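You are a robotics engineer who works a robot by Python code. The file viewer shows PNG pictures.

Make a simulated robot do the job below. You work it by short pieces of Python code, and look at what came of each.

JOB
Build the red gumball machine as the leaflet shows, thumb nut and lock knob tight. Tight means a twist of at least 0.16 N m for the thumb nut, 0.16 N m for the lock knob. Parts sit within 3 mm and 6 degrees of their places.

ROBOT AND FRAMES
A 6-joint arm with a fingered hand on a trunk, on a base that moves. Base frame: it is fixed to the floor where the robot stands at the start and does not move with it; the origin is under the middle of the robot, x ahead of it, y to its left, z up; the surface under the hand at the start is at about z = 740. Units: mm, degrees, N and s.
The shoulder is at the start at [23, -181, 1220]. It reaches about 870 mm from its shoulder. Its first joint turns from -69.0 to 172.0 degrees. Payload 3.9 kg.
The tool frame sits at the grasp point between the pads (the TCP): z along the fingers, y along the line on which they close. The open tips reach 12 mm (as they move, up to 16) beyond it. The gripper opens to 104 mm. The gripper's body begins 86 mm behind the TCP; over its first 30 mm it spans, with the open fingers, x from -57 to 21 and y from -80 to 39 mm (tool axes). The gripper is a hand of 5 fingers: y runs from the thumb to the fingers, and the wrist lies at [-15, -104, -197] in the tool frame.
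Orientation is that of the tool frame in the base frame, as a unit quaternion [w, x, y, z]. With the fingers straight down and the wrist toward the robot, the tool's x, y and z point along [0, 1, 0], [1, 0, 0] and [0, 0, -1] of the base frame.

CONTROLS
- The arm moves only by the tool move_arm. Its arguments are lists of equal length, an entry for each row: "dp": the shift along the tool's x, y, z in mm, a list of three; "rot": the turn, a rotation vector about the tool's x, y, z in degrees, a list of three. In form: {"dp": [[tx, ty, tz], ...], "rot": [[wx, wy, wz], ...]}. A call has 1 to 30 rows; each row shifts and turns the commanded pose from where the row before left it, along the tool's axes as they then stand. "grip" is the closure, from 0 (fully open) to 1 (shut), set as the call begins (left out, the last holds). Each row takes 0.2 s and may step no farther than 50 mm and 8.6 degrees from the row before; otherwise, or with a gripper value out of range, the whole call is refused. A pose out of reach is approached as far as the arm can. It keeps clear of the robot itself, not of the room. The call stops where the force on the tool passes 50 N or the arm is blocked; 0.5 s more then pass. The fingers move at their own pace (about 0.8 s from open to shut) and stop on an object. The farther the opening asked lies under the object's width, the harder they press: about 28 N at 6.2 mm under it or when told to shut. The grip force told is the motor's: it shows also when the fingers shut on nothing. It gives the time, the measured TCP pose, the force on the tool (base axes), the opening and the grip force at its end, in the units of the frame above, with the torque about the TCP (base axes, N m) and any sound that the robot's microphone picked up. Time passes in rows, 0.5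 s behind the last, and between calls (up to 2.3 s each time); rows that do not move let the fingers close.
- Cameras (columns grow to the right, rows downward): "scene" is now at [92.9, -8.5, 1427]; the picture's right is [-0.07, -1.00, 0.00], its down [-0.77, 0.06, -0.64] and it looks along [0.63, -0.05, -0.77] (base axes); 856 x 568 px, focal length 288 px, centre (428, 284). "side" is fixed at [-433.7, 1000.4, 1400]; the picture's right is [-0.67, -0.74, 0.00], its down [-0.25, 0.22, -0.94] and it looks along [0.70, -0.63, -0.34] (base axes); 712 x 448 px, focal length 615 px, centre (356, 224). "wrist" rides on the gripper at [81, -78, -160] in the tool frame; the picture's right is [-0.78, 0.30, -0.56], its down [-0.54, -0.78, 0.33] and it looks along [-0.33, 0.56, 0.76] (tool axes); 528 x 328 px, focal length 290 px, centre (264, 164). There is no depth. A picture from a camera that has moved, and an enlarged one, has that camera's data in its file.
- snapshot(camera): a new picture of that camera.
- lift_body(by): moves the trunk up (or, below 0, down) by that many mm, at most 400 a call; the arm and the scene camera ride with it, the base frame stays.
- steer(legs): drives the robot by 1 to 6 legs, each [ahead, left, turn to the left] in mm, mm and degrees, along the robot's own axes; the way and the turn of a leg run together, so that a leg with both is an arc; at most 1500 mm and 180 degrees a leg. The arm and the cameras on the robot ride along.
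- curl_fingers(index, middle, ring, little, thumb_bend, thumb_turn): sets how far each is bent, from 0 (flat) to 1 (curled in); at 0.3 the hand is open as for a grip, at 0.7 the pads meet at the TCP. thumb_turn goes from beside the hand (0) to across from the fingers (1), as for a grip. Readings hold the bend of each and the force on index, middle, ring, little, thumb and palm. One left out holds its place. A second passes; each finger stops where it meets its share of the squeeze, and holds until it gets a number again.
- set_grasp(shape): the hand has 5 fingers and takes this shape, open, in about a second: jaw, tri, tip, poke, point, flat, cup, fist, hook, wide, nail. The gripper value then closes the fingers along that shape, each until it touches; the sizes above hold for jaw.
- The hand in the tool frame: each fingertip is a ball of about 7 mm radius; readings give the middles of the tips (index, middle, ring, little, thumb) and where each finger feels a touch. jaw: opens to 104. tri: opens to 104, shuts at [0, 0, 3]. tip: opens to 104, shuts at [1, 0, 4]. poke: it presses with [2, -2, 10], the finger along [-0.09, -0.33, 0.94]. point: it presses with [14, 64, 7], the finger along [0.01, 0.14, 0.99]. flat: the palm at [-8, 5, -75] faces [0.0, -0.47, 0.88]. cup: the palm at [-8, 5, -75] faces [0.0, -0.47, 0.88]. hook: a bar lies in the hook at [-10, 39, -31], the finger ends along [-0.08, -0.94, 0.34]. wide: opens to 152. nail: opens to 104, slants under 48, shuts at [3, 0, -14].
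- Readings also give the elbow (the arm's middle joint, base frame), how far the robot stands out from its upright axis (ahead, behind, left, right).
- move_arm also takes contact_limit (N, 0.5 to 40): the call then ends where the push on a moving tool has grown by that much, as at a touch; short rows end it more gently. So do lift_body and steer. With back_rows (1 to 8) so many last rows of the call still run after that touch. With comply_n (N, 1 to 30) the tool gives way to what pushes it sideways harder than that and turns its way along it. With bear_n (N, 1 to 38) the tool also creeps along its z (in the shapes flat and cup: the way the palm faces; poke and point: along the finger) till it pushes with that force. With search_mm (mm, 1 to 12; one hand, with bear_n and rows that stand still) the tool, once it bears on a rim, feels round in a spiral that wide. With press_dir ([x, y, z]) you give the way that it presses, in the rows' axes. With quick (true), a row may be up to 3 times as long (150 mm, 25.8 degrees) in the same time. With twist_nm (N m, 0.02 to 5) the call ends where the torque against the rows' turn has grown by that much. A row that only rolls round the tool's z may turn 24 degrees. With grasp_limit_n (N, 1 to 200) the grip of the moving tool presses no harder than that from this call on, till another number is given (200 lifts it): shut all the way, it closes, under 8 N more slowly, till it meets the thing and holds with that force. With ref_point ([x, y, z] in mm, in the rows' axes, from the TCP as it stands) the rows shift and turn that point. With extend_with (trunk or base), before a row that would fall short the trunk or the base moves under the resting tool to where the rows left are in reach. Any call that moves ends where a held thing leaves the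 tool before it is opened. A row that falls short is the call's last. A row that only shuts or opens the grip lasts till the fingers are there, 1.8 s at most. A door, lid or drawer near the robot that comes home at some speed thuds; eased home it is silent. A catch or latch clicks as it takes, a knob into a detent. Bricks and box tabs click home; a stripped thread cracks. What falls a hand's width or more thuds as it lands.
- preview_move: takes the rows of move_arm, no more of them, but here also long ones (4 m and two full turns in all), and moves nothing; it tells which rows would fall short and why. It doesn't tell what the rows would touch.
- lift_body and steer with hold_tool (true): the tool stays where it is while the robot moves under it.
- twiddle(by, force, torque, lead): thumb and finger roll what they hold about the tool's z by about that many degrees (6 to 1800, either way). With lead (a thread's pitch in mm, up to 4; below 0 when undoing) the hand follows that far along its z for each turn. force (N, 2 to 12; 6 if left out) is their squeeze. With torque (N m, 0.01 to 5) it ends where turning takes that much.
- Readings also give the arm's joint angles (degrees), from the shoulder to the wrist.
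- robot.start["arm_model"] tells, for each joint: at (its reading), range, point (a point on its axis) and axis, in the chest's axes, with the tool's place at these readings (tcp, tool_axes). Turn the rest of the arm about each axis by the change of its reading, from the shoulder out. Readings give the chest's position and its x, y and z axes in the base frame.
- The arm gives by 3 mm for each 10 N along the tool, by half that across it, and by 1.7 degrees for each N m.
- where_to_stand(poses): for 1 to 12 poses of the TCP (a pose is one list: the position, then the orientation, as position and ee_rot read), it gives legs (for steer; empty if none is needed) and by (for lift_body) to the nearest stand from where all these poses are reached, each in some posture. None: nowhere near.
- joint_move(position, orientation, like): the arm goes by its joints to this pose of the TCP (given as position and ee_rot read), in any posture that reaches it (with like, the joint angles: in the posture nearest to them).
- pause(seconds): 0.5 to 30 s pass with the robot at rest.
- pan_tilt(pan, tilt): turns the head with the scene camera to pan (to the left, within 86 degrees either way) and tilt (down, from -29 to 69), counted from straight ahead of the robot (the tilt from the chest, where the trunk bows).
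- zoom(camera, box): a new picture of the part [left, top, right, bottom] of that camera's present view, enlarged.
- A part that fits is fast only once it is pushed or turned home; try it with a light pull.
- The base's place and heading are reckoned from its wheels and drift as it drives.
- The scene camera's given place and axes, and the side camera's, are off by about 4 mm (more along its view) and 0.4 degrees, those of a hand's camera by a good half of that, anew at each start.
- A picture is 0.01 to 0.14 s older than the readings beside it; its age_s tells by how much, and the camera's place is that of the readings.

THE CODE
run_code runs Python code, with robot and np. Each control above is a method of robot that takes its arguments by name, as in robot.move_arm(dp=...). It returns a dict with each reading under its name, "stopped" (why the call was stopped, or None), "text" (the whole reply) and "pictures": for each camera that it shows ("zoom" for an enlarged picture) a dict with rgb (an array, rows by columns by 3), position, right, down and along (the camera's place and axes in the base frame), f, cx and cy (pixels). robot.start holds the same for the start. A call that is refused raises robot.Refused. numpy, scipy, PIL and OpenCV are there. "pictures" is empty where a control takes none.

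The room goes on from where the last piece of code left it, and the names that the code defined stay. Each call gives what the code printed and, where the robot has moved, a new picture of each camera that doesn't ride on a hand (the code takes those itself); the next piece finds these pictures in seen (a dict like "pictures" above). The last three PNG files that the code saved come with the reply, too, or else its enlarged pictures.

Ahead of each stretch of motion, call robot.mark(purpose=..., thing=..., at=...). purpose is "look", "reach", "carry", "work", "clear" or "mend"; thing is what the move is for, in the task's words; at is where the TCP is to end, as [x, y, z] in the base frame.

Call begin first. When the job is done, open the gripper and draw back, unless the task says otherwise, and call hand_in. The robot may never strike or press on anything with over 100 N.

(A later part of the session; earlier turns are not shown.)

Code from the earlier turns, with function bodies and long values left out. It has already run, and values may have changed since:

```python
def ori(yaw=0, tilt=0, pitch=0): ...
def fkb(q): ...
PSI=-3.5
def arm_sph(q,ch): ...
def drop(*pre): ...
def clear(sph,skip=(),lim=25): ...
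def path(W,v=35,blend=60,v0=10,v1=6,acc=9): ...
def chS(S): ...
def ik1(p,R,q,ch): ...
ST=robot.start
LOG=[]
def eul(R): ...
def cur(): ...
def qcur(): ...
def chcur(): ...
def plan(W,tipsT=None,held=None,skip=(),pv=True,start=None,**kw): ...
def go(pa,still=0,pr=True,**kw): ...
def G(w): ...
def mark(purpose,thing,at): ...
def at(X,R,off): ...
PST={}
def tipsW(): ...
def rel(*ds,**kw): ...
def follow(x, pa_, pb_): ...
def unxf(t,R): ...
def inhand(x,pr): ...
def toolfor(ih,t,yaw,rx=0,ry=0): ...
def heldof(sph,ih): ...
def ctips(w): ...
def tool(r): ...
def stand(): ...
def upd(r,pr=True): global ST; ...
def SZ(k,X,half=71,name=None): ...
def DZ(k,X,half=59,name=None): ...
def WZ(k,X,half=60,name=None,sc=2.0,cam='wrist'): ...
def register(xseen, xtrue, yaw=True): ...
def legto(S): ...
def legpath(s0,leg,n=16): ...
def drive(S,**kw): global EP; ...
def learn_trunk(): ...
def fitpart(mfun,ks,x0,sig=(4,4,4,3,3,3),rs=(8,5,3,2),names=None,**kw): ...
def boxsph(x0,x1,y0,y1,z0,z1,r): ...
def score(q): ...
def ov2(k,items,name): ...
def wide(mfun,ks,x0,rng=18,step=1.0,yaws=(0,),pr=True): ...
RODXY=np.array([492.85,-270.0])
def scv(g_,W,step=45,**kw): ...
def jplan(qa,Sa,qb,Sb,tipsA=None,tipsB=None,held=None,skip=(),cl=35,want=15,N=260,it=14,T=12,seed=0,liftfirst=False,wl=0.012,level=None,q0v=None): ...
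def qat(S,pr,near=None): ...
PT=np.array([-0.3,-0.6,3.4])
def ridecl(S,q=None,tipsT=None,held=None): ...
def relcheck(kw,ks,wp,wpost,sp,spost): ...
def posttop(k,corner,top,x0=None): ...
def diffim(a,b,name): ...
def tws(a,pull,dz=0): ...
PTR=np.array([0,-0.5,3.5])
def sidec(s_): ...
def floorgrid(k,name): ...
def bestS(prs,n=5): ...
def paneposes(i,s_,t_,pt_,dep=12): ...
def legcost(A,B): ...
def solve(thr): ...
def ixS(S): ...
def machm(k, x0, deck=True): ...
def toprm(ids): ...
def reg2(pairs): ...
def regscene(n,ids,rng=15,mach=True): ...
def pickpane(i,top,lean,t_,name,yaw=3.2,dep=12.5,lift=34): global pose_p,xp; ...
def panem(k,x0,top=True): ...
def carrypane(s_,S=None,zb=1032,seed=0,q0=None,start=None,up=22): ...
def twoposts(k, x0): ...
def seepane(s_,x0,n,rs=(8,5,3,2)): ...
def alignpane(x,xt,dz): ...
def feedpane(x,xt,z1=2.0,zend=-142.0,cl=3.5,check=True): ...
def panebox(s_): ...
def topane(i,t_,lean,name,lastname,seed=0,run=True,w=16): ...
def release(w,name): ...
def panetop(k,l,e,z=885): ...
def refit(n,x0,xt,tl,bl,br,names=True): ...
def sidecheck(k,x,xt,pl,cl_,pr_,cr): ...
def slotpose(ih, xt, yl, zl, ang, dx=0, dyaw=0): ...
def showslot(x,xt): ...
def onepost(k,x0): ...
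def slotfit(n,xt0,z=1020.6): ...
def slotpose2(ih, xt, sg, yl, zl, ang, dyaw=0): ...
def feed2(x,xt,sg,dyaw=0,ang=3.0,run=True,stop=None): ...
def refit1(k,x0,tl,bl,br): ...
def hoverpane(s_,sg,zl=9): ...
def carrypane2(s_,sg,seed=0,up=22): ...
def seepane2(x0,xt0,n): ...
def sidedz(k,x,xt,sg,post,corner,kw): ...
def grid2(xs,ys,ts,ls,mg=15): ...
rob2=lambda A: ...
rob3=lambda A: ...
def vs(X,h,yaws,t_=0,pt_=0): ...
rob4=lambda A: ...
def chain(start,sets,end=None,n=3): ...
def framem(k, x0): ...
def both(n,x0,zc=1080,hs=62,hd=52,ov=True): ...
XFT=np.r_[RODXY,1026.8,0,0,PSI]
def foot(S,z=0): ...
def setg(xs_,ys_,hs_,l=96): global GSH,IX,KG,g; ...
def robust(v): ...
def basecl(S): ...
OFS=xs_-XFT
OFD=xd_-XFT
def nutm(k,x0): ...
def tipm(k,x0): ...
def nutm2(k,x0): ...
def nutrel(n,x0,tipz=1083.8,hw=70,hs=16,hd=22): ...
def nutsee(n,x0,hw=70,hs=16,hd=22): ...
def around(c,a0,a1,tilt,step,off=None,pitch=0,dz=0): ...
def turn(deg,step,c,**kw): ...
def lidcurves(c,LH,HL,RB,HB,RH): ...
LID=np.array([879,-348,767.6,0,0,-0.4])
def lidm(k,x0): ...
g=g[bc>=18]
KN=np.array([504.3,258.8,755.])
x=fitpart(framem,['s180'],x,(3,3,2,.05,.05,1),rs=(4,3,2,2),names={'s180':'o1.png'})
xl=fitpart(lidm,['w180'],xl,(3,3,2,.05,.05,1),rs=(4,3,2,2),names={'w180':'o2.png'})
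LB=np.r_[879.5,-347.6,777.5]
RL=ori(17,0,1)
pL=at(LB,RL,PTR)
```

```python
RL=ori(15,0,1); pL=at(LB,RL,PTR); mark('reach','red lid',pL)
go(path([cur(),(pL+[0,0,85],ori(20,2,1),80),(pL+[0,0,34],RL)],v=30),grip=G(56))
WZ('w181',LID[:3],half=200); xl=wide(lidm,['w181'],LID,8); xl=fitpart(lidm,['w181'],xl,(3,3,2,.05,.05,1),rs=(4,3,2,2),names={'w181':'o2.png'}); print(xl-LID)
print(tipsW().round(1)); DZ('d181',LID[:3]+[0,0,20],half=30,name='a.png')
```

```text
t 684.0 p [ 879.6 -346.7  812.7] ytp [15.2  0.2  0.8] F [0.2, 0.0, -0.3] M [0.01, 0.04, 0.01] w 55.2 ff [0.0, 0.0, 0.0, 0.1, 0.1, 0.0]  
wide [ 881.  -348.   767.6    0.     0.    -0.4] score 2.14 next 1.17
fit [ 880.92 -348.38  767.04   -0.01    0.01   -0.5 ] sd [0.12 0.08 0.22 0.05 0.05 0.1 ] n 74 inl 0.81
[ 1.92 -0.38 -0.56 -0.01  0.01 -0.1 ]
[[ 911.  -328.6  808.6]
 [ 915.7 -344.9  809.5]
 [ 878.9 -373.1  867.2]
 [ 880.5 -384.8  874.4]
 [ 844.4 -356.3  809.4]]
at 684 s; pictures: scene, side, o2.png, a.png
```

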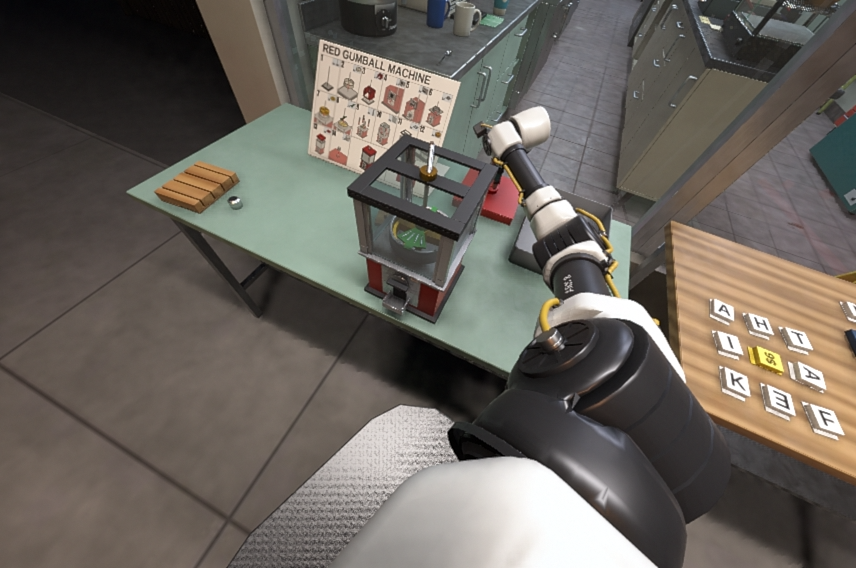

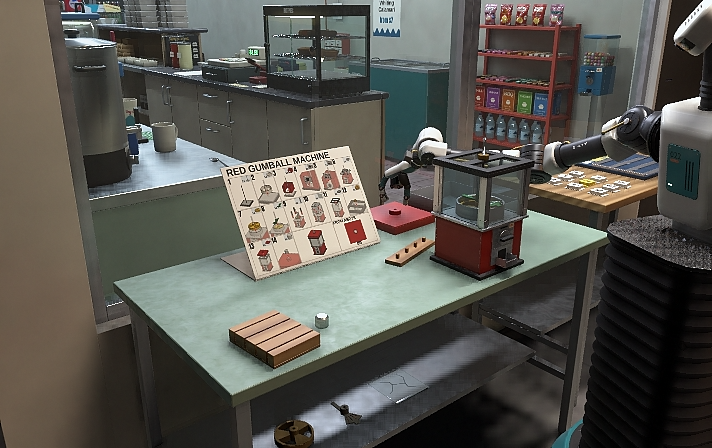

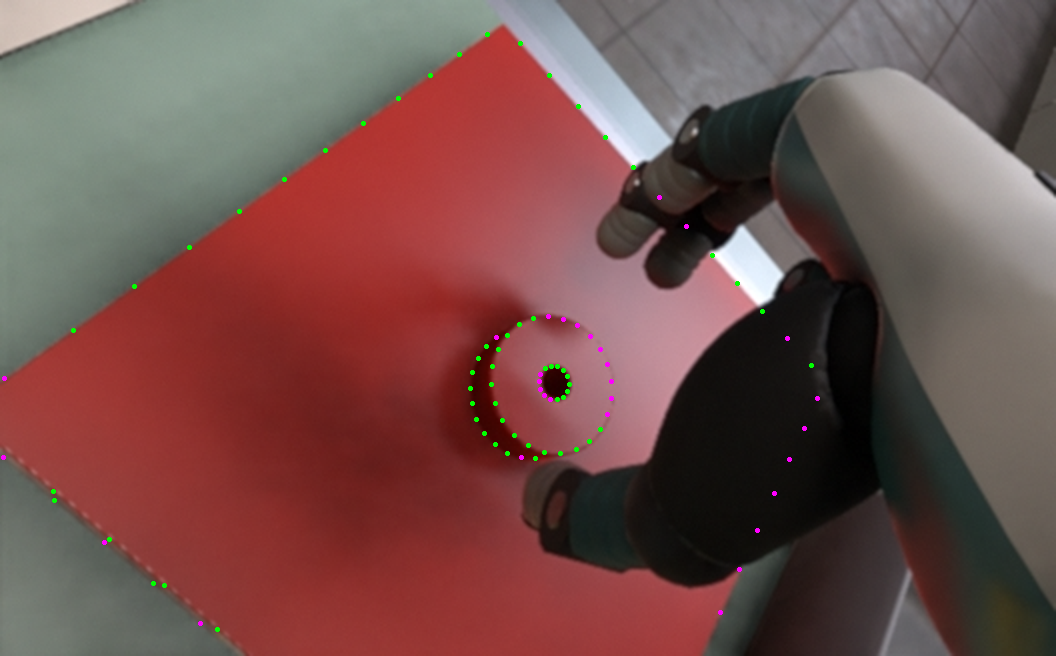

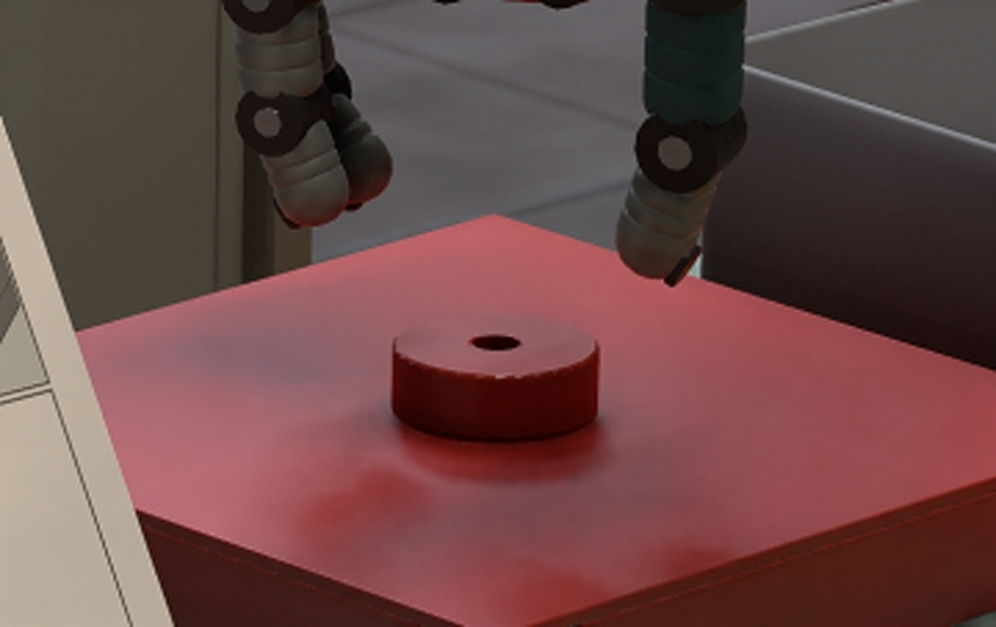

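```python
pg=at([xl[0],xl[1],775.0],RL,[-1.3,-1.2,3.5]); print(pg-cur()[0])
r=go(path([cur(),(pg+[0,0,20],RL,6),(pg,RL)],v=6.5,v0=6,v1=1.5,acc=0.9),contact_limit=2.5)
print(tipsW().round(1),ST.get('touch'))
WZ('w182',LID[:3],half=200); xl=fitpart(lidm,['w182'],xl,(3,3,2,.05,.05,1),rs=(6,4,3,2,2),names={'w182':'o2.png'}); print(xl-LID,inhand(xl+[0,0,14,0,0,0],cur())[0])
DZ('d182',LID[:3]+[0,0,15],half=22,name='a.png')
```

```text
[  2.06  -0.1  -34.18]
t 686.5 p [ 882.1 -348.   780.4] ytp [15.  -0.4  1.2] F [-0.3, 0.9, 0.6] M [-0.02, 0.05, 0.0] w 55.6 ff [0.0, 0.0, 0.0, 0.0, 0.6, 0.0] STOP:stopped in row 8: the force on the tool changed by as much as was asked; the commanded pose now lies on the ro 
[[ 913.6 -330.1  776.5]
 [ 918.1 -346.4  777.6]
 [ 880.7 -374.   835.1]
 [ 882.1 -385.7  842.4]
 [ 846.8 -357.5  776.8]] [None, None, None, None, [4.0, -40.9, 12.7]]
fit [ 879.01 -348.03  767.06   -0.03    0.02   -0.48] sd [0.16 0.08 0.2  0.07 0.05 0.16] n 67 inl 0.78
[ 0.01 -0.03 -0.54 -0.03  0.02 -0.08] [ 0.8  -2.95 -0.72]
at 686 s; pictures: scene, side, o2.png, a.png
```

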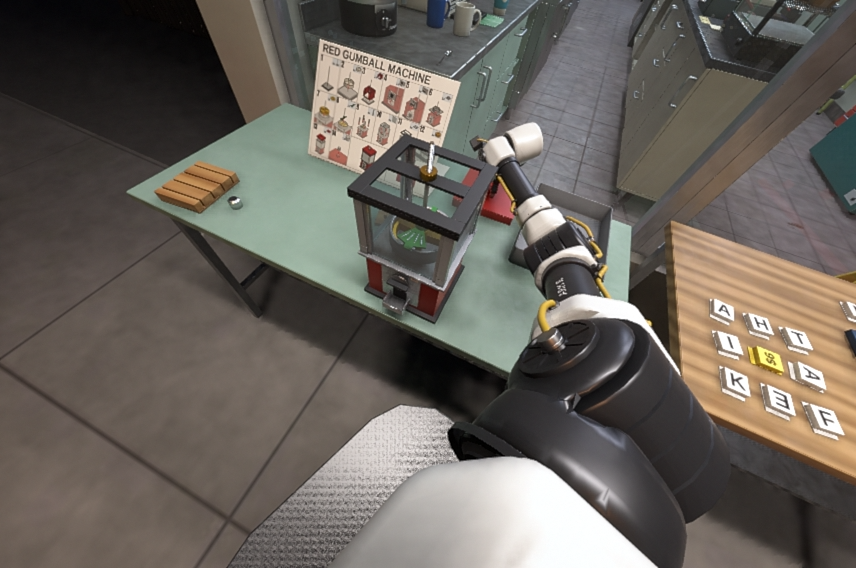

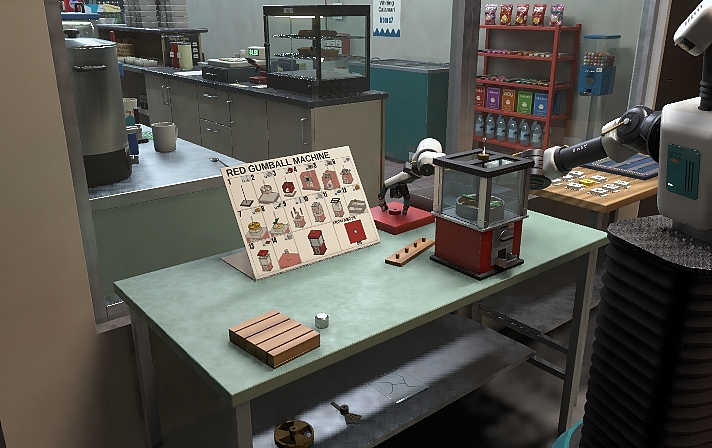

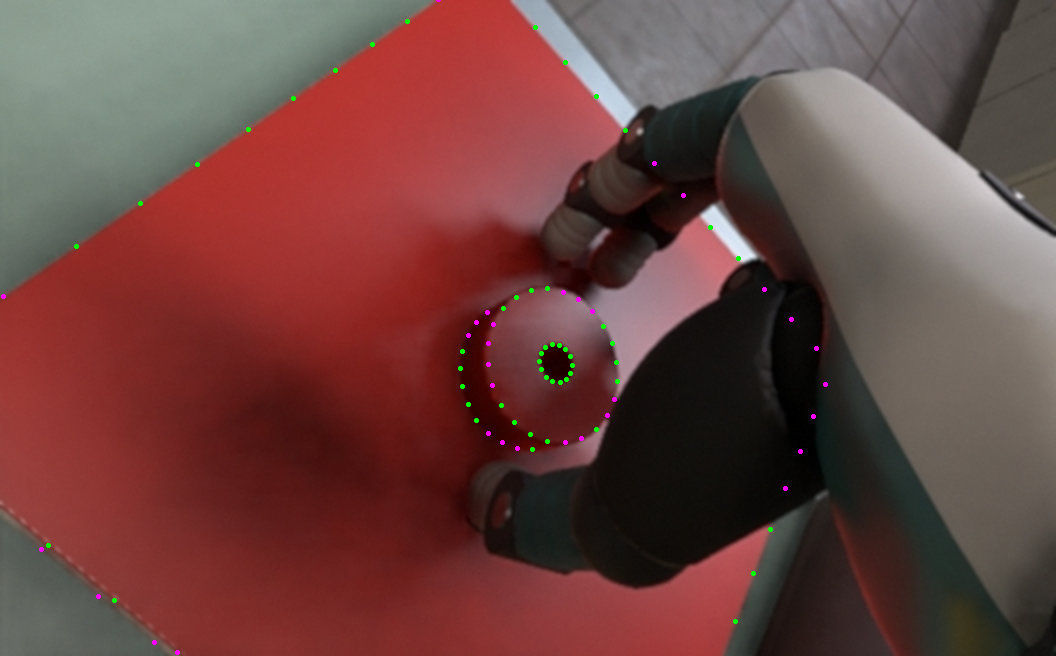

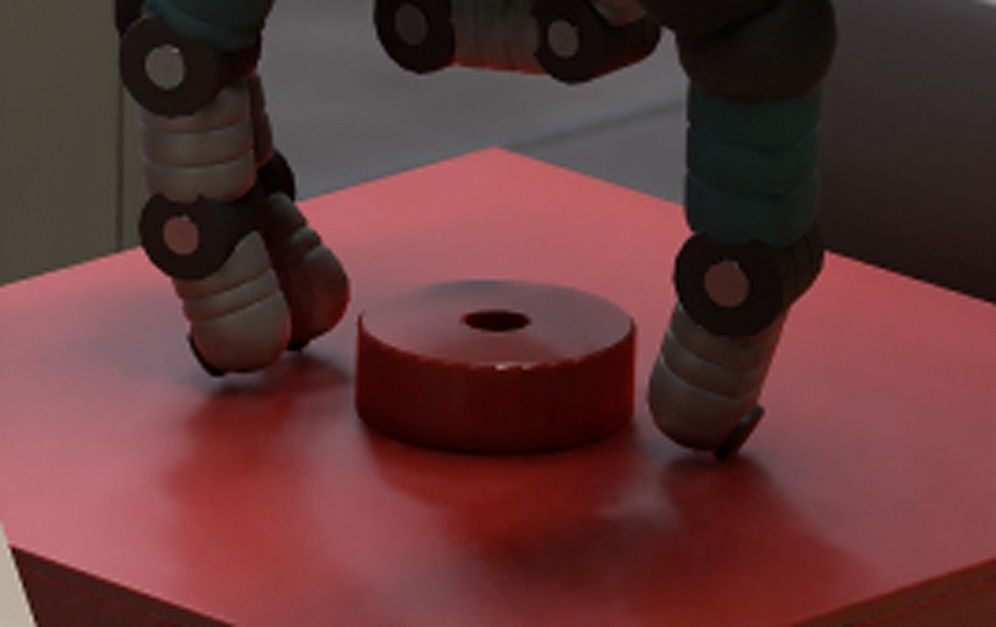

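```python
r=upd(robot.move_arm(dp=[[1.6,-1.4,0]]+[[0,0,0]]*5,rot=[[0,0,0]]*6,grip=1.0,grasp_limit_n=14)); print(ST.get('touch'),np.round(ST['fingertips'],1).tolist())
WZ('w183',LID[:3],half=200); xl=fitpart(lidm,['w183'],xl,(3,3,2,.5,.5,1),rs=(6,4,3,2,2)); print(xl-LID,inhand(xl+[0,0,14,0,0,0],cur())[0])
if min(ST['finger forces'][0],ST['finger forces'][1],ST['finger forces'][4])>2:
    mark('carry','red lid',[*RODXY,1068]); drop('lid'); pr=cur()
    r=go(rel([0,0,50],v=12,v0=3,v1=8,acc=3),still=2); print(ST.get('touch'))
    x0=follow(xl,pr,cur()); WZ('w184',x0[:3],half=200); xl=fitpart(lidm,['w184'],x0,(3,3,2,2,2,1),rs=(8,6,4,3,2,2),names={'w184':'o1.png'}); print(xl-x0)
    DZ('d184',x0[:3],half=50); xd=fitpart(lidm,['d184'],x0+[1.5,-1.5,0,0,0,0],(1,1,2,2,2,1),rs=(8,5,3,2),names={'d184':'o2.png'})
```

```text
t 688.1 p [ 879.6 -346.7  781. ] ytp [15.  -0.4  1.2] F [0.8, -0.8, 0.9] M [0.0, -0.02, 0.04] w 31.0 ff [6.9, 6.0, 0.0, 0.0, 12.9, 0.0]  {'mean force': [0.45, -0.07, 0.63]}
[[9.0, 15.6, 3.0], [-7.6, 18.6, 4.0], None, None, [1.4, -20.6, 2.8]] [[9.4, 21.3, 4.2], [-10.3, 21.9, 4.4], [-24.1, -6.5, -59.6], [-36.1, -6.9, -65.4], [0.6, -25.0, 3.7]]
fit [ 877.95 -349.27  768.28   -0.32    0.17   -0.43] sd [0.12 0.09 0.17 0.15 0.15 0.12] n 70 inl 0.81
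[-1.05 -1.27  0.68 -0.32  0.17 -0.03] [-2.03 -2.26 -1.31]
t 690.2 p [ 879.5 -346.5  831.3] ytp [15.  -0.4  1.2] F [0.8, 0.4, -2.5] M [-0.01, -0.01, 0.0] w 30.3 ff [6.7, 6.0, 0.0, 0.0, 12.5, 0.0]  {'mean force': [0.28, 0.04, -3.45]}
[[8.2, 16.3, 3.3], [-6.8, 18.4, 4.3], None, None, [0.9, -19.7, 2.3]]
fit [ 879.22 -347.11  816.76    0.4    -0.08    0.53] sd [0.12 0.09 0.2  0.21 0.17 0.18] n 64 inl 0.80
[ 1.39  1.97 -1.82  0.72 -0.25  0.96]
fit [ 879.48 -348.22  816.82    0.74    0.13    0.42] sd [0.93 0.97 0.42 0.04 0.04 0.13] n 103 inl 0.91
at 690 s; pictures: scene, side, o1.png, o2.png
```

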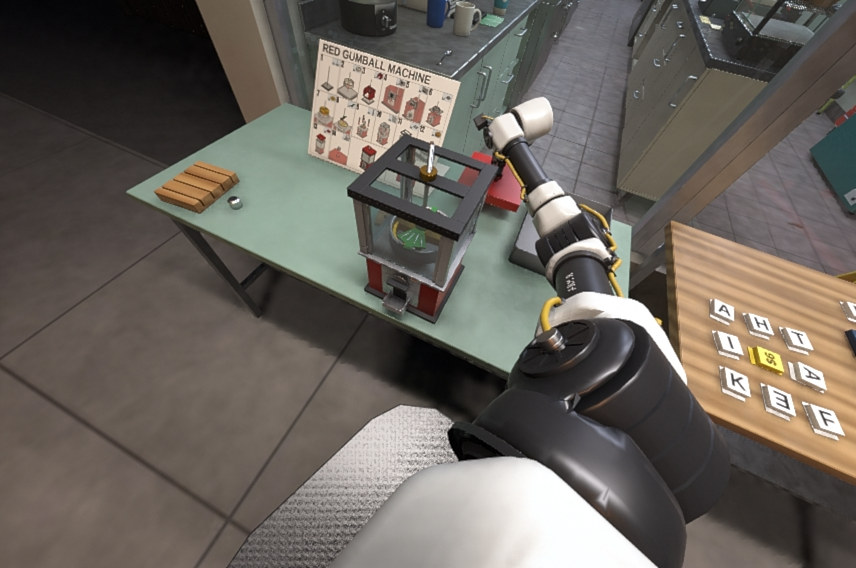

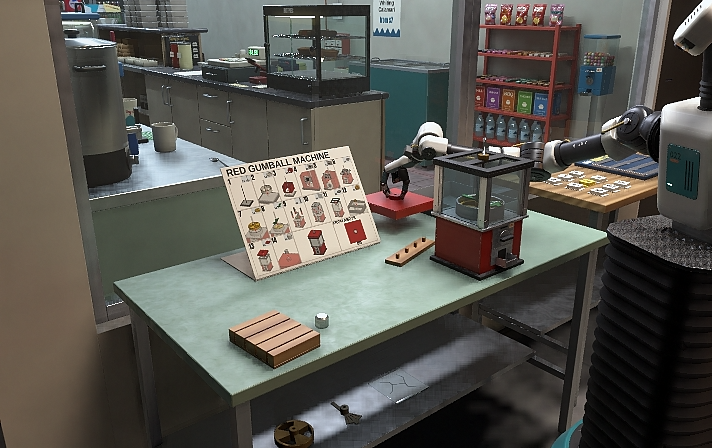

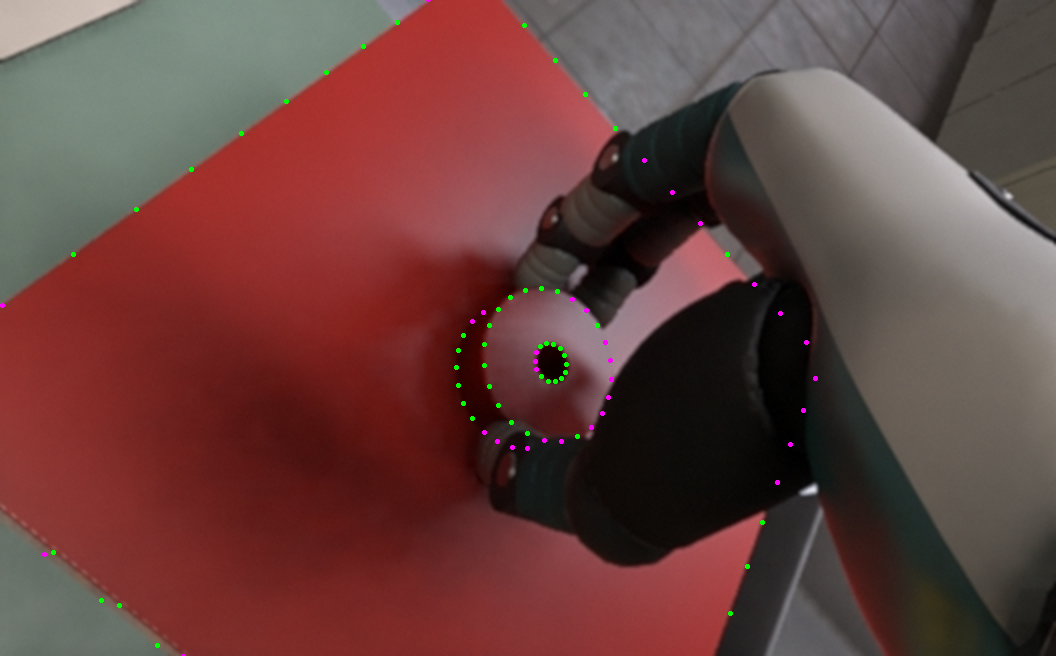

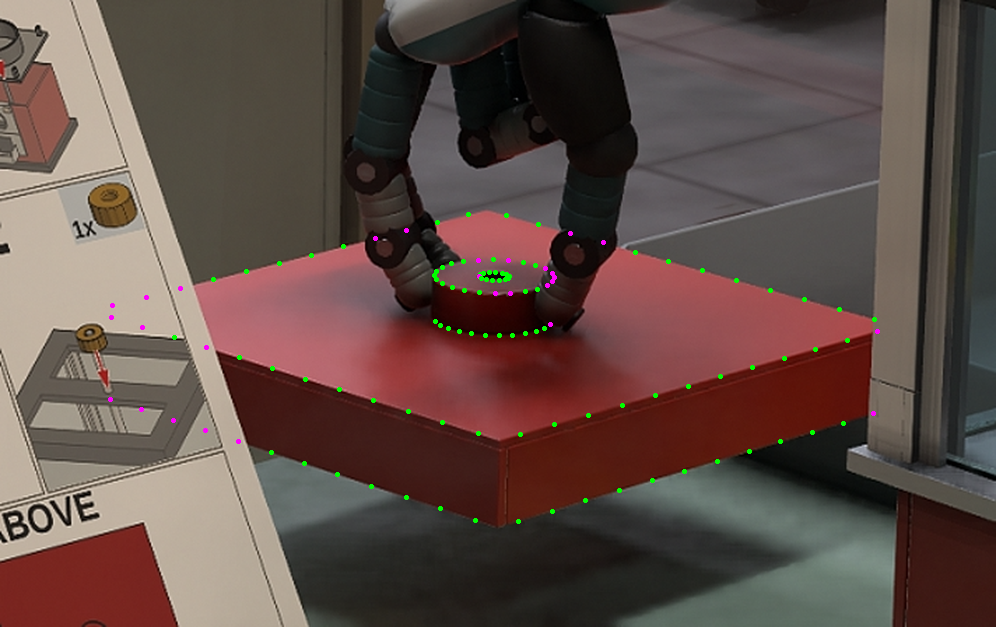

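```python
xl=np.r_[xl[:3],0.65,0.1,0.45]; ihl=inhand(xl,cur()); LSP=boxsph(-95,95,-95,95,-31,3,17); held=heldof(LSP,ihl); print(len(held))
pP,RP=toolfor(ihl,[*RODXY,1054.4],PSI); print(pP,eul(RP))
setg(range(-130,-79,10),range(240,341,10),np.arange(9,21,1.))
VP=scv(g,[(pP+[0,0,95],RP),(pP,RP)],step=95)
yk=[50,56,62,68,74]
VK=np.array([scv(g,[(at(KN+[0,0,100],R,PT),R),(at(KN,R,PT),R)],step=100) for R in [ori(a,0,0) for a in yk]])
ys=[-20,-5,10]
VS=np.array([scv(g,[(np.r_[RODXY,1125],R),(np.r_[RODXY,1085],R)],step=40) for R in [ori(a,0,0) for a in ys]])
los=(g[:,0]+433.7)*0.808+(g[:,1]-1000.4)*0.59
a=np.minimum(np.minimum(robust(VP),robust(VK.max(0))),robust(VS[1:].min(0)))
for lim in (0,-160,-175):
    for j in np.argsort(-a*(los<lim))[:4]: print(g[j,:3],a[j].round(1),'lid',VP[j].round(),'knob',VK[:,j].round(),'screw',VS[:,j].round(),'los %.0f'%los[j])
    print()
```

```text
64
[ 493.17 -269.28 1068.93] [11.05 -1.03  1.11]
[-80. 340.  10.] 21.5 lid 28.0 knob [ 2.  9. 15. 21. 25.] screw [29. 30. 31.] los -104
[-80. 340.   9.] 21.5 lid 27.0 knob [ 1.  8. 14. 21. 22.] screw [33. 33. 31.] los -104
[-80. 330.  10.] 21.0 lid 28.0 knob [ 0.  6. 13. 19. 25.] screw [29. 29. 32.] los -110
[-80. 330.   9.] 21.0 lid 27.0 knob [ 0.  5. 12. 19. 21.] screw [32. 32. 31.] los -110

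[-130.  300.   15.] 19.3 lid 30.0 knob [23. 19.  0.  0.  0.] screw [30. 30. 33.] los -168
[-130.  300.   14.] 18.8 lid 29.0 knob [23. 14.  0.  0.  0.] screw [34. 33. 33.] los -168
[-130.  290.   15.] 17.8 lid 30.0 knob [22. 17.  0.  0.  0.] screw [30. 29. 32.] los -174
[-130.  290.   14.] 17.1 lid 29.0 knob [22. 12.  0.  0.  0.] screw [34. 32. 33.] los -174

[-130.  280.   15.] 16.5 lid 29.0 knob [21. 15.  0.  0.  0.] screw [30. 28. 31.] los -180
[-130.  270.   15.] 15.3 lid 28.0 knob [20. 13.  0.  0.  0.] screw [30. 28. 30.] los -186
[-130.  280.   14.] 14.8 lid 29.0 knob [21.  7.  0.  0.  0.] screw [33. 32. 33.] los -180
[-130.  260.   15.] 14.0 lid 27.0 knob [19.  9.  0.  0.  0.] screw [30. 27. 29.] los -191
at 690 s; pictures: none, as the robot has not moved
```

```python
for l in (45,70):
    setg(range(-130,-89,10),range(230,311,10),np.arange(9,22,1.),l)
    VP=scv(g,[(pP+[0,0,95],RP),(pP,RP)],step=95)
    yk=[44,52,60,68,76]
    VK=np.array([scv(g,[(at(KN+[0,0,100],R,PT),R),(at(KN,R,PT),R)],step=100) for R in [ori(a,0,0) for a in yk]])
    ys=[-5,10,25]
    VS=np.array([scv(g,[(np.r_[RODXY,1125],R),(np.r_[RODXY,1085],R)],step=40) for R in [ori(a,0,0) for a in ys]])
    los=(g[:,0]+433.7)*0.808+(g[:,1]-1000.4)*0.59
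    a=np.minimum(np.minimum(robust(VP),robust(VK.max(0))),robust(VS[:2].min(0)))
    for lim in (-160,-175):
        for j in np.argsort(-a*(los<lim))[:4]: print(g[j],a[j].round(1),'lid',VP[j].round(),'knob',VK[:,j].round(),'screw',VS[:,j].round(),'los %.0f'%los[j])
    print()
```

```text
[-130.  290.   14.   45.] 21.3 lid 23.0 knob [18. 25. 26. 27. 12.] screw [29. 26.  0.] los -174
[-130.  280.   14.   45.] 21.1 lid 22.0 knob [17. 24. 25. 26.  9.] screw [29. 26.  0.] los -180
[-130.  290.   13.   45.] 21.1 lid 23.0 knob [19. 24. 25. 26.  0.] screw [29. 26.  0.] los -174
[-130.  290.   12.   45.] 21.1 lid 23.0 knob [19. 23. 24. 23.  0.] screw [28. 26.  0.] los -174
[-130.  280.   14.   45.] 21.1 lid 22.0 knob [17. 24. 25. 26.  9.] screw [29. 26.  0.] los -180
[-130.  270.   14.   45.] 21.0 lid 22.0 knob [17. 23. 24. 25.  0.] screw [29. 26. 21.] los -186
[-130.  260.   14.   45.] 20.8 lid 21.0 knob [16. 22. 23. 24.  0.] screw [28. 26. 20.] los -191
[-130.  280.   13.   45.] 20.8 lid 22.0 knob [18. 23. 24. 25.  0.] screw [28. 25.  0.] los -180

[-130.  290.   14.   70.] 22.9 lid 26.0 knob [17. 25. 26.  6.  0.] screw [32. 29.  0.] los -174
[-130.  300.   14.   70.] 22.8 lid 26.0 knob [19. 26. 27. 11.  0.] screw [33. 30.  0.] los -168
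[-130.  310.   14.   70.] 22.8 lid 25.0 knob [20. 27. 28. 12.  0.] screw [34. 25.  0.] los -162
[-130.  290.   13.   70.] 21.8 lid 25.0 knob [18. 24. 23.  0.  0.] screw [32. 29.  0.] los -174
[-130.  280.   14.   70.] 21.8 lid 25.0 knob [17. 24. 25.  0.  0.] screw [32. 29. 18.] los -180
[-130.  280.   13.   70.] 20.7 lid 25.0 knob [17. 23. 22.  0.  0.] screw [32. 29. 14.] los -180
[-130.  270.   14.   70.] 20.6 lid 25.0 knob [16. 23. 24.  0.  0.] screw [31. 30. 24.] los -186
[-130.  280.   12.   70.] 19.6 lid 25.0 knob [17. 22. 18.  0.  0.] screw [31. 28.  0.] los -180
at 690 s; pictures: none, as the robot has not moved
```

```python
SF=np.array([-122,278,14,65.]); hov=(pP+[0,0,92],RP); qb=qat(SF,hov); print(qcur().round(),qb.round())
lev=cur()[1].T@np.array([0,0,1.])
res=[jplan(qcur(),stand(),qb,SF,held=held,cl=30,seed=s,level=lev,N=200,it=13,liftfirst=True) for s in range(2)]
for W1,qv,W2 in res: print(np.array([np.r_[w[0],eul(w[1])] for w in W1]).round()[[0,5,11]],np.array([np.r_[w[0],eul(w[1])] for w in W2]).round()[[0,5,11]])
S1=np.r_[stand()[:3],65]; p_,R_,_,_=fkb(qb[None]); c,cR=chS(S1); print('hover config here',p_[0]@cR.T+c,eul(cR@R_[0]))
```

```text
[ 33.  60.  63.  34. -66.  30.] [ 56.  61.  59.  54. -90. -25.]
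jplan pen 0.0 margin 23 clear 46 ride 46 len 371 qv [ 62.  63.  56.  46. -91. -15.] via [ 855. -347.  974.] [48. -1. -5.]
jplan pen 0.0 margin 25 clear 62 ride 62 len 367 qv [ 51.  65.  62.  39. -84.   6.] via [ 874. -365.  948.] [29. -5. -4.]
[[ 882. -344.  831.   15.   -0.    1.]
 [ 864. -341.  909.   25.   -0.   -5.]
 [ 855. -347.  974.   48.   -1.   -5.]] [[ 472. -316. 1204.   -4.    2.    2.]
 [ 480. -297. 1181.   -1.    3.   -1.]
 [ 491. -272. 1159.   11.   -1.    1.]]
[[ 882. -344.  831.   15.   -0.    1.]
 [ 877. -371.  911.   17.   -3.   -3.]
 [ 874. -365.  948.   29.   -5.   -4.]] [[ 472. -342. 1177.  -24.   -1.    2.]
 [ 488. -311. 1175.   -8.    0.    3.]
 [ 491. -272. 1159.   11.   -1.    1.]]
hover config here [ 822.23 -325.08 1159.15] [63.86 -1.21  0.52]
at 690 s; pictures: none, as the robot has not moved
```

```python
pr=cur(); r=upd(robot.lift_body(by=169)); learn_trunk(); print(ST.get('touch'),qcur())
x0=follow(xl,pr,cur()); WZ('w185',x0[:3],half=200); xl=fitpart(lidm,['w185'],x0,(3,3,2,2,2,1),rs=(8,6,4,3,2,2),names={'w185':'o1.png'}); print(xl-x0)
qv=qat(SF,(pP+[0,-10,98],RP)); p_,R_,_,_=fkb(qv[None]); c,cR=chcur(); pv_=p_[0]@cR.T+c; Rv=cR@R_[0]; print(pv_,eul(Rv),qv)
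p0,R0=cur(); pa=plan([(p0+[-12,0,70],ori(24,-.5,1),70),(pv_,Rv)],held=held,v=28,acc=6,lim=50) if False else plan([(p0+[-12,0,70],ori(24,-.5,1),70),(pv_,Rv)],held=held,v=28,acc=6)
print(ridecl(SF,q=qv,held=held)); print(legpath(stand(),legto(SF),7).round().tolist())
```

```text
t 692.9 p [ 880.  -347.8  998.7] ytp [15.  -0.1  1.3] F [0.3, -0.7, -2.5] M [0.01, 0.03, 0.01] w 30.3 ff [6.7, 6.1, 0.0, 0.0, 12.5, 0.1]  
[[-104.0, 14.6, 1117.2, 8.4], [0.0, -16.7, 1224.7, 2.7], [40.0, -21.9, 1262.3, 1.5], [65.0, -19.4, 1288.8, 0.8], [96.0, -21.9, 1321.4, 0.3]]
[[7.9, 15.7, 4.2], [-5.8, 17.7, 4.0], None, None, [-0.7, -20.0, 3.8]] [ 40.9  51.8  49.2  23.6 -64.3  22.2]
fit [ 879.4  -348.16  985.41    0.88   -0.02    0.7 ] sd [0.12 0.09 0.21 0.21 0.15 0.12] n 67 inl 0.82
[-0.28  0.17  1.25 -0.02 -0.07  0.24]
[ 822.81 -325.23 1166.9 ] [64.46 -1.09  1.21] [ 60.  60.  56.  52. -91. -28.]
rows 14 err 0.0 dq 5 |q6| 64 self 195 marg [107.  75.  46. 112.  24. 144.] end [ 60.  60.  56.  52. -91. -28.] {'arm': {}, 'hand': {}, 'held': {}}
preview: every row is in reach
fingertips at the last pose, as now bent (base frame): [[817.0, -326.0, 1164.0], [834.0, -334.0, 1164.0], [833.0, -366.0, 1233.0], [843.0, -372.0, 1239.0], [804.0, -371.0, 1164.0]]
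ride {'rod': 37.2}
37.2
[[14.0, -480.0, 67.0, 65.0], [-57.0, -367.0, 58.0, 65.0], [-110.0, -245.0, 49.0, 65.0], [-143.0, -117.0, 40.0, 65.0], [-156.0, 15.0, 32.0, 65.0], [-149.0, 148.0, 23.0, 65.0], [-122.0, 278.0, 14.0, 65.0]]
at 693 s; pictures: scene, side, o1.png
```

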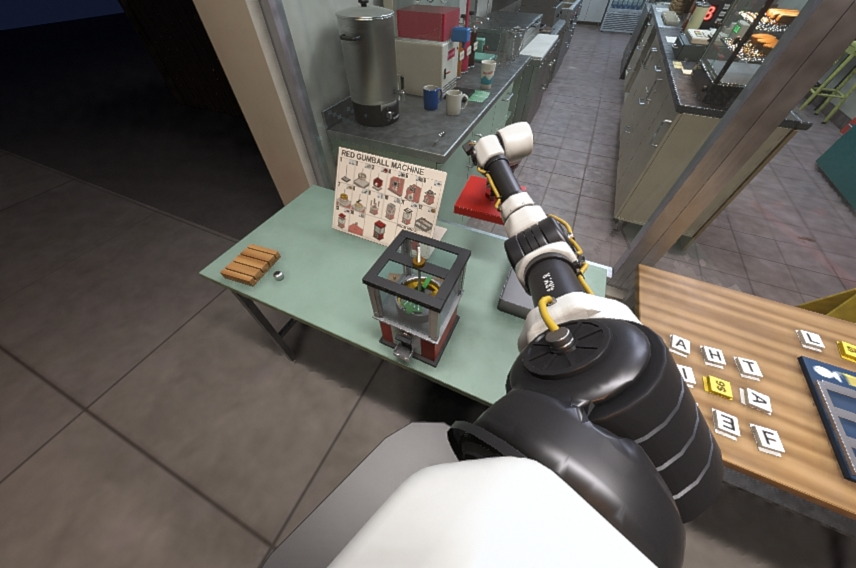

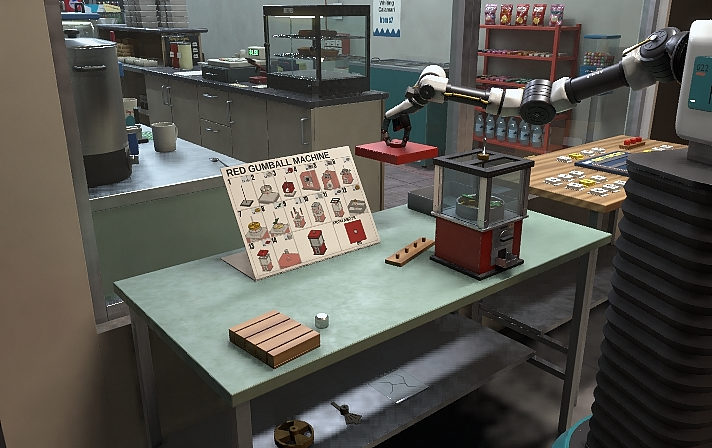

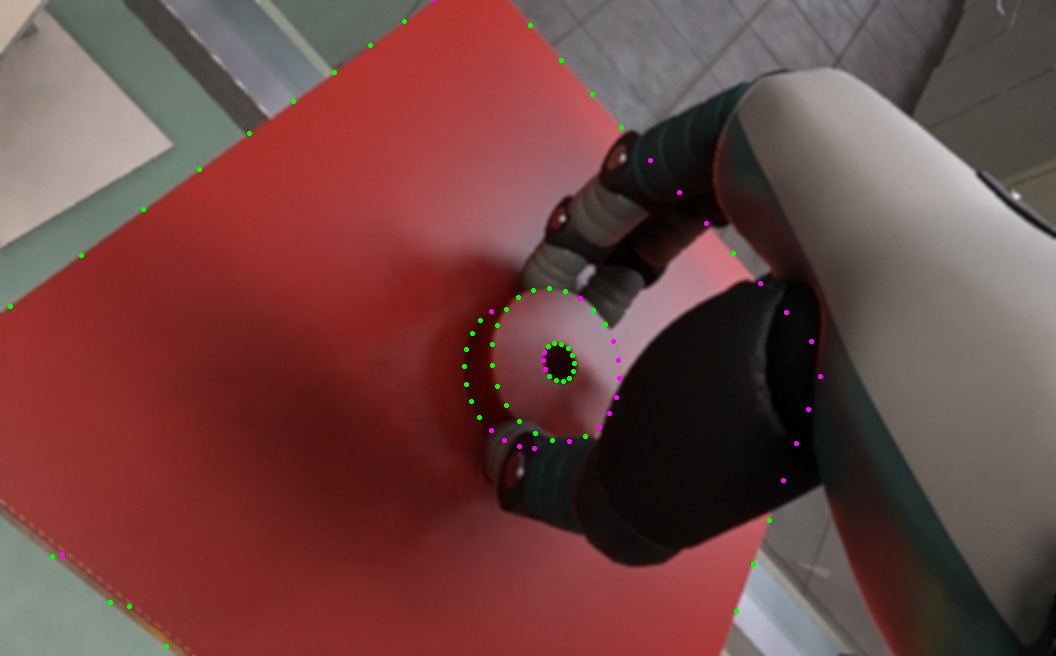

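```python
ihl=inhand(xl,cur()); go(pa)
x0=np.array(unxf(cur()[0]+cur()[1]@ihl[0],cur()[1]@ihl[1])); WZ('w186',x0[:3],half=200); xl=fitpart(lidm,['w186'],x0,(3,3,2,2,2,1),rs=(8,6,4,3,2,2)); print(xl-x0)
if np.abs(xl-x0).max()<3.5 and ridecl(SF,held=held)>25:
    drive(SF)
    SZ('s187',[*RODXY,1060],half=75); x=wide(framem,['s187'],XFT+OFS,22); x=fitpart(framem,['s187'],x,(3,3,.05,.05,.05,1),rs=(3,2,2),names={'s187':'o1.png'}); print(x-XFT-OFS)
    WZ('w187',cur()[0],half=264,name='a.png'); DZ('d187',[*RODXY,1085],half=60,name='b.png')
```

```text
t 696.9 p [ 822.2 -323.6 1166.5] ytp [64.1 -1.1  1. ] F [-0.1, 0.1, -3.5] M [0.03, -0.02, -0.01] w 29.9 ff [7.4, 7.4, 0.1, 0.0, 12.9, 0.1]  
fit [ 822.48 -326.27 1153.26   -0.29    0.2    51.07] sd [0.1  0.12 0.18 0.21 0.2  0.13] n 68 inl 0.75
[ 0.29 -1.87  0.04 -0.2   0.23  1.32]
ride {'rod': 38.0}
t 701.3 p [ 475.7 -264.9 1166.7] ytp [11.2 -1.   1. ] F [0.2, 0.2, -3.5] M [0.03, -0.04, 0.02] w 29.6 ff [7.7, 6.9, 0.0, 0.1, 12.8, 0.1]  {'cut short': 'leg 1'}
stand [-131.8  294.2   13.6   64. ]
wide [ 484.72 -265.73 1029.13    0.05   -0.13   -3.33] score 2.47 next 1.79
fit [ 485.11 -265.81 1029.13    0.04   -0.15   -3.71] sd [0.09 0.11 0.05 0.04 0.05 0.08] n 100 inl 0.90
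[-4.61  2.92  0.   -0.   -0.03 -0.38]
at 701 s; pictures: scene, side, o1.png, a.png, b.png
```

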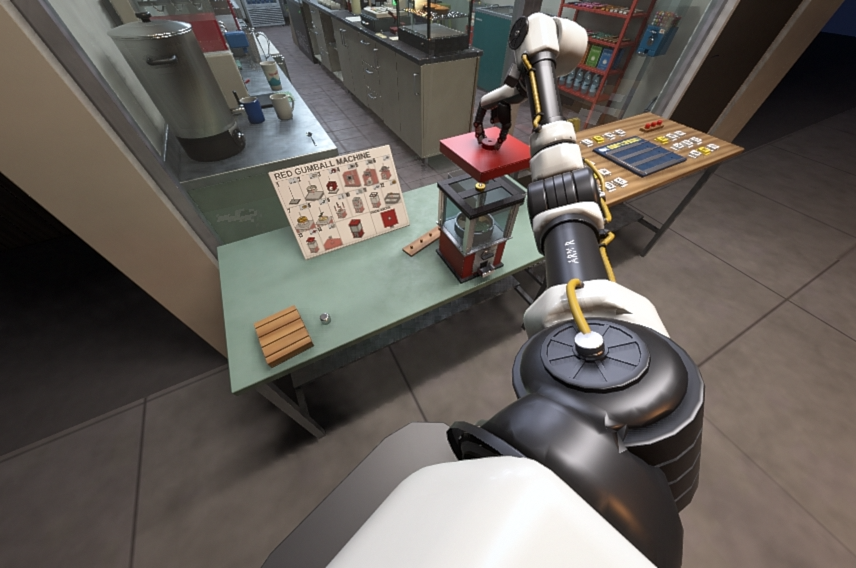

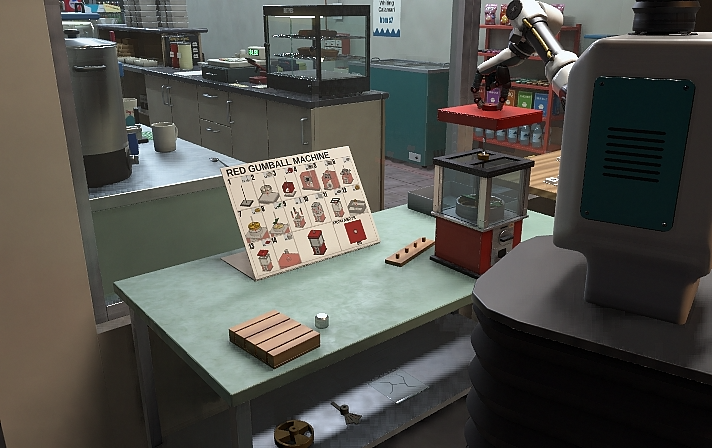

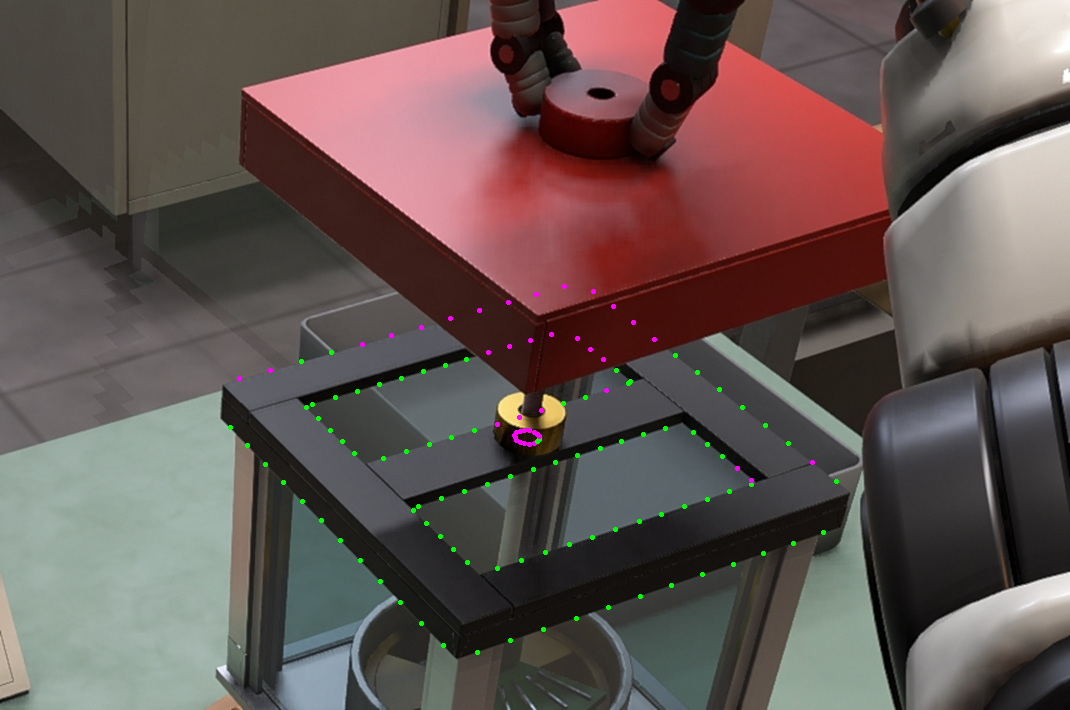

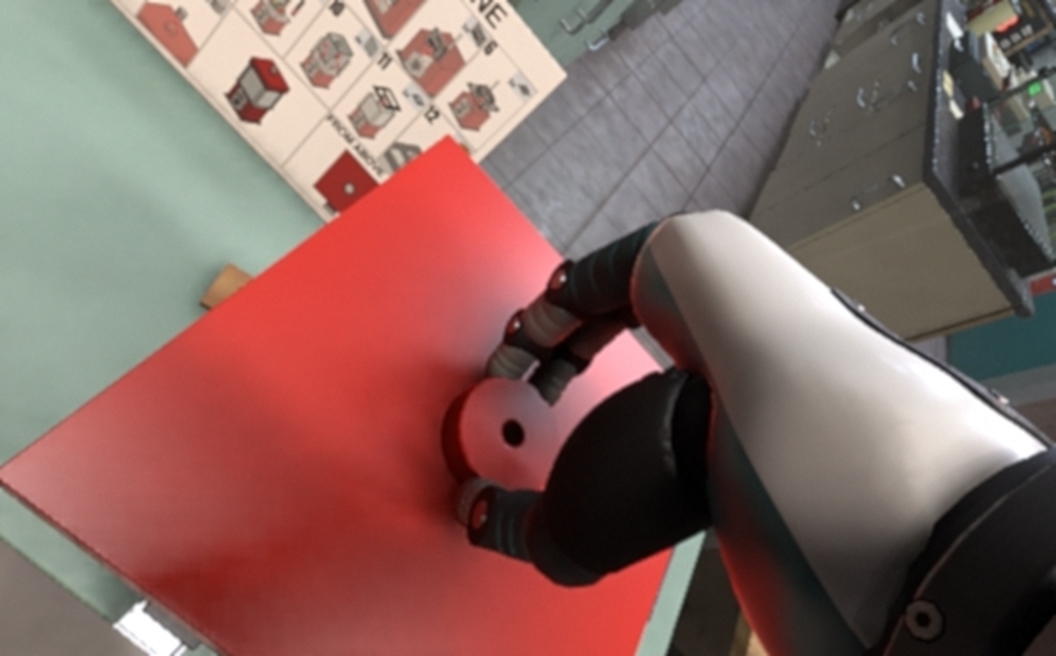

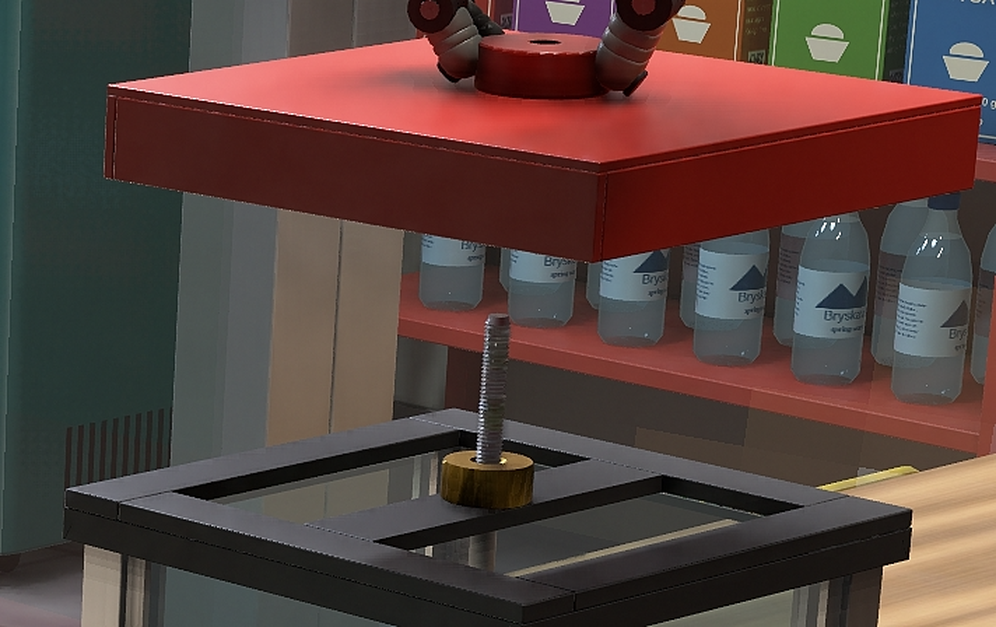

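```python
register(x-OFS,XFT); print(stand(),cur()[0])
def lidrel(n,x0,zc,hs=75,hd=60,ov=True):
    SZ('s%d'%n,[*RODXY,zc],half=hs); DZ('d%d'%n,[*RODXY,zc],half=hd); WZ('w%d'%n,x0[:3],half=220); o={}
    o['w']=fitpart(lidm,['w%d'%n],x0,(3,3,2,2,2,2),rs=(8,6,4,3,2,2),pr=False); print('w lid',o['w'].round(2))
    for c_,of,nm in (('s',OFS,'o1.png'),('d',OFD,'o2.png')):
        k=c_+str(n); xf_=wide(framem,[k],XFT+of,5,.5,pr=False); xf_=fitpart(framem,[k],xf_,(2,2,.02,.05,.05,.1),rs=(3,2,2),pr=False)
        xa=o['w']+np.r_[(xf_-XFT)[:3],0,0,0]; xa=wide(lidm,[k],xa,4,.5,pr=False); xa=fitpart(lidm,[k],xa,(3,3,2,2,2,2),rs=(6,4,3,2),pr=False)
        if ov: ov2(k,[(lidm,xa),(framem,xf_)],nm)
        print(c_,'frame',(xf_-XFT-of).round(2),'lid',xa.round(2),'rel',(xa-xf_).round(2)); o[c_]=(xa,xf_)
    return o
ihl2=(np.array(inhand(np.r_[822.48,-326.27,1153.26,-0.29,0.2,51.07],tool(PST['w186']))[0]),inhand(np.r_[822.48,-326.27,1153.26,-0.29,0.2,51.07],tool(PST['w186']))[1])
x0=np.array(unxf(cur()[0]+cur()[1]@ihl2[0],cur()[1]@ihl2[1])); print(x0)
o=lidrel(188,x0,1095,hs=80,hd=68)
```

```text
frame mended by [ 4.6 -2.9] 0.38 deg
[-130.91  287.08   13.95   64.  ] [ 480.31 -267.86 1166.7 ]
[ 478.38 -269.73 1153.46    0.07    0.36   -1.36]
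w lid [ 480.19 -270.13 1153.65   -0.51   -0.22   -1.95]
s frame [ 0.01 -0.03  0.   -0.   -0.03 -0.  ] lid [ 480.79 -269.49 1153.95    0.2     0.07   -1.8 ] rel [ -8.93  -0.73 124.83   0.16   0.22   1.54]
d frame [ 0.61  0.45 -0.   -0.    0.    0.04] lid [ 478.76 -265.17 1154.92    0.18    0.17   -1.94] rel [ -2.72 -10.63 123.42   0.1    0.1    1.42]
at 701 s; pictures: o1.png, o2.png
```

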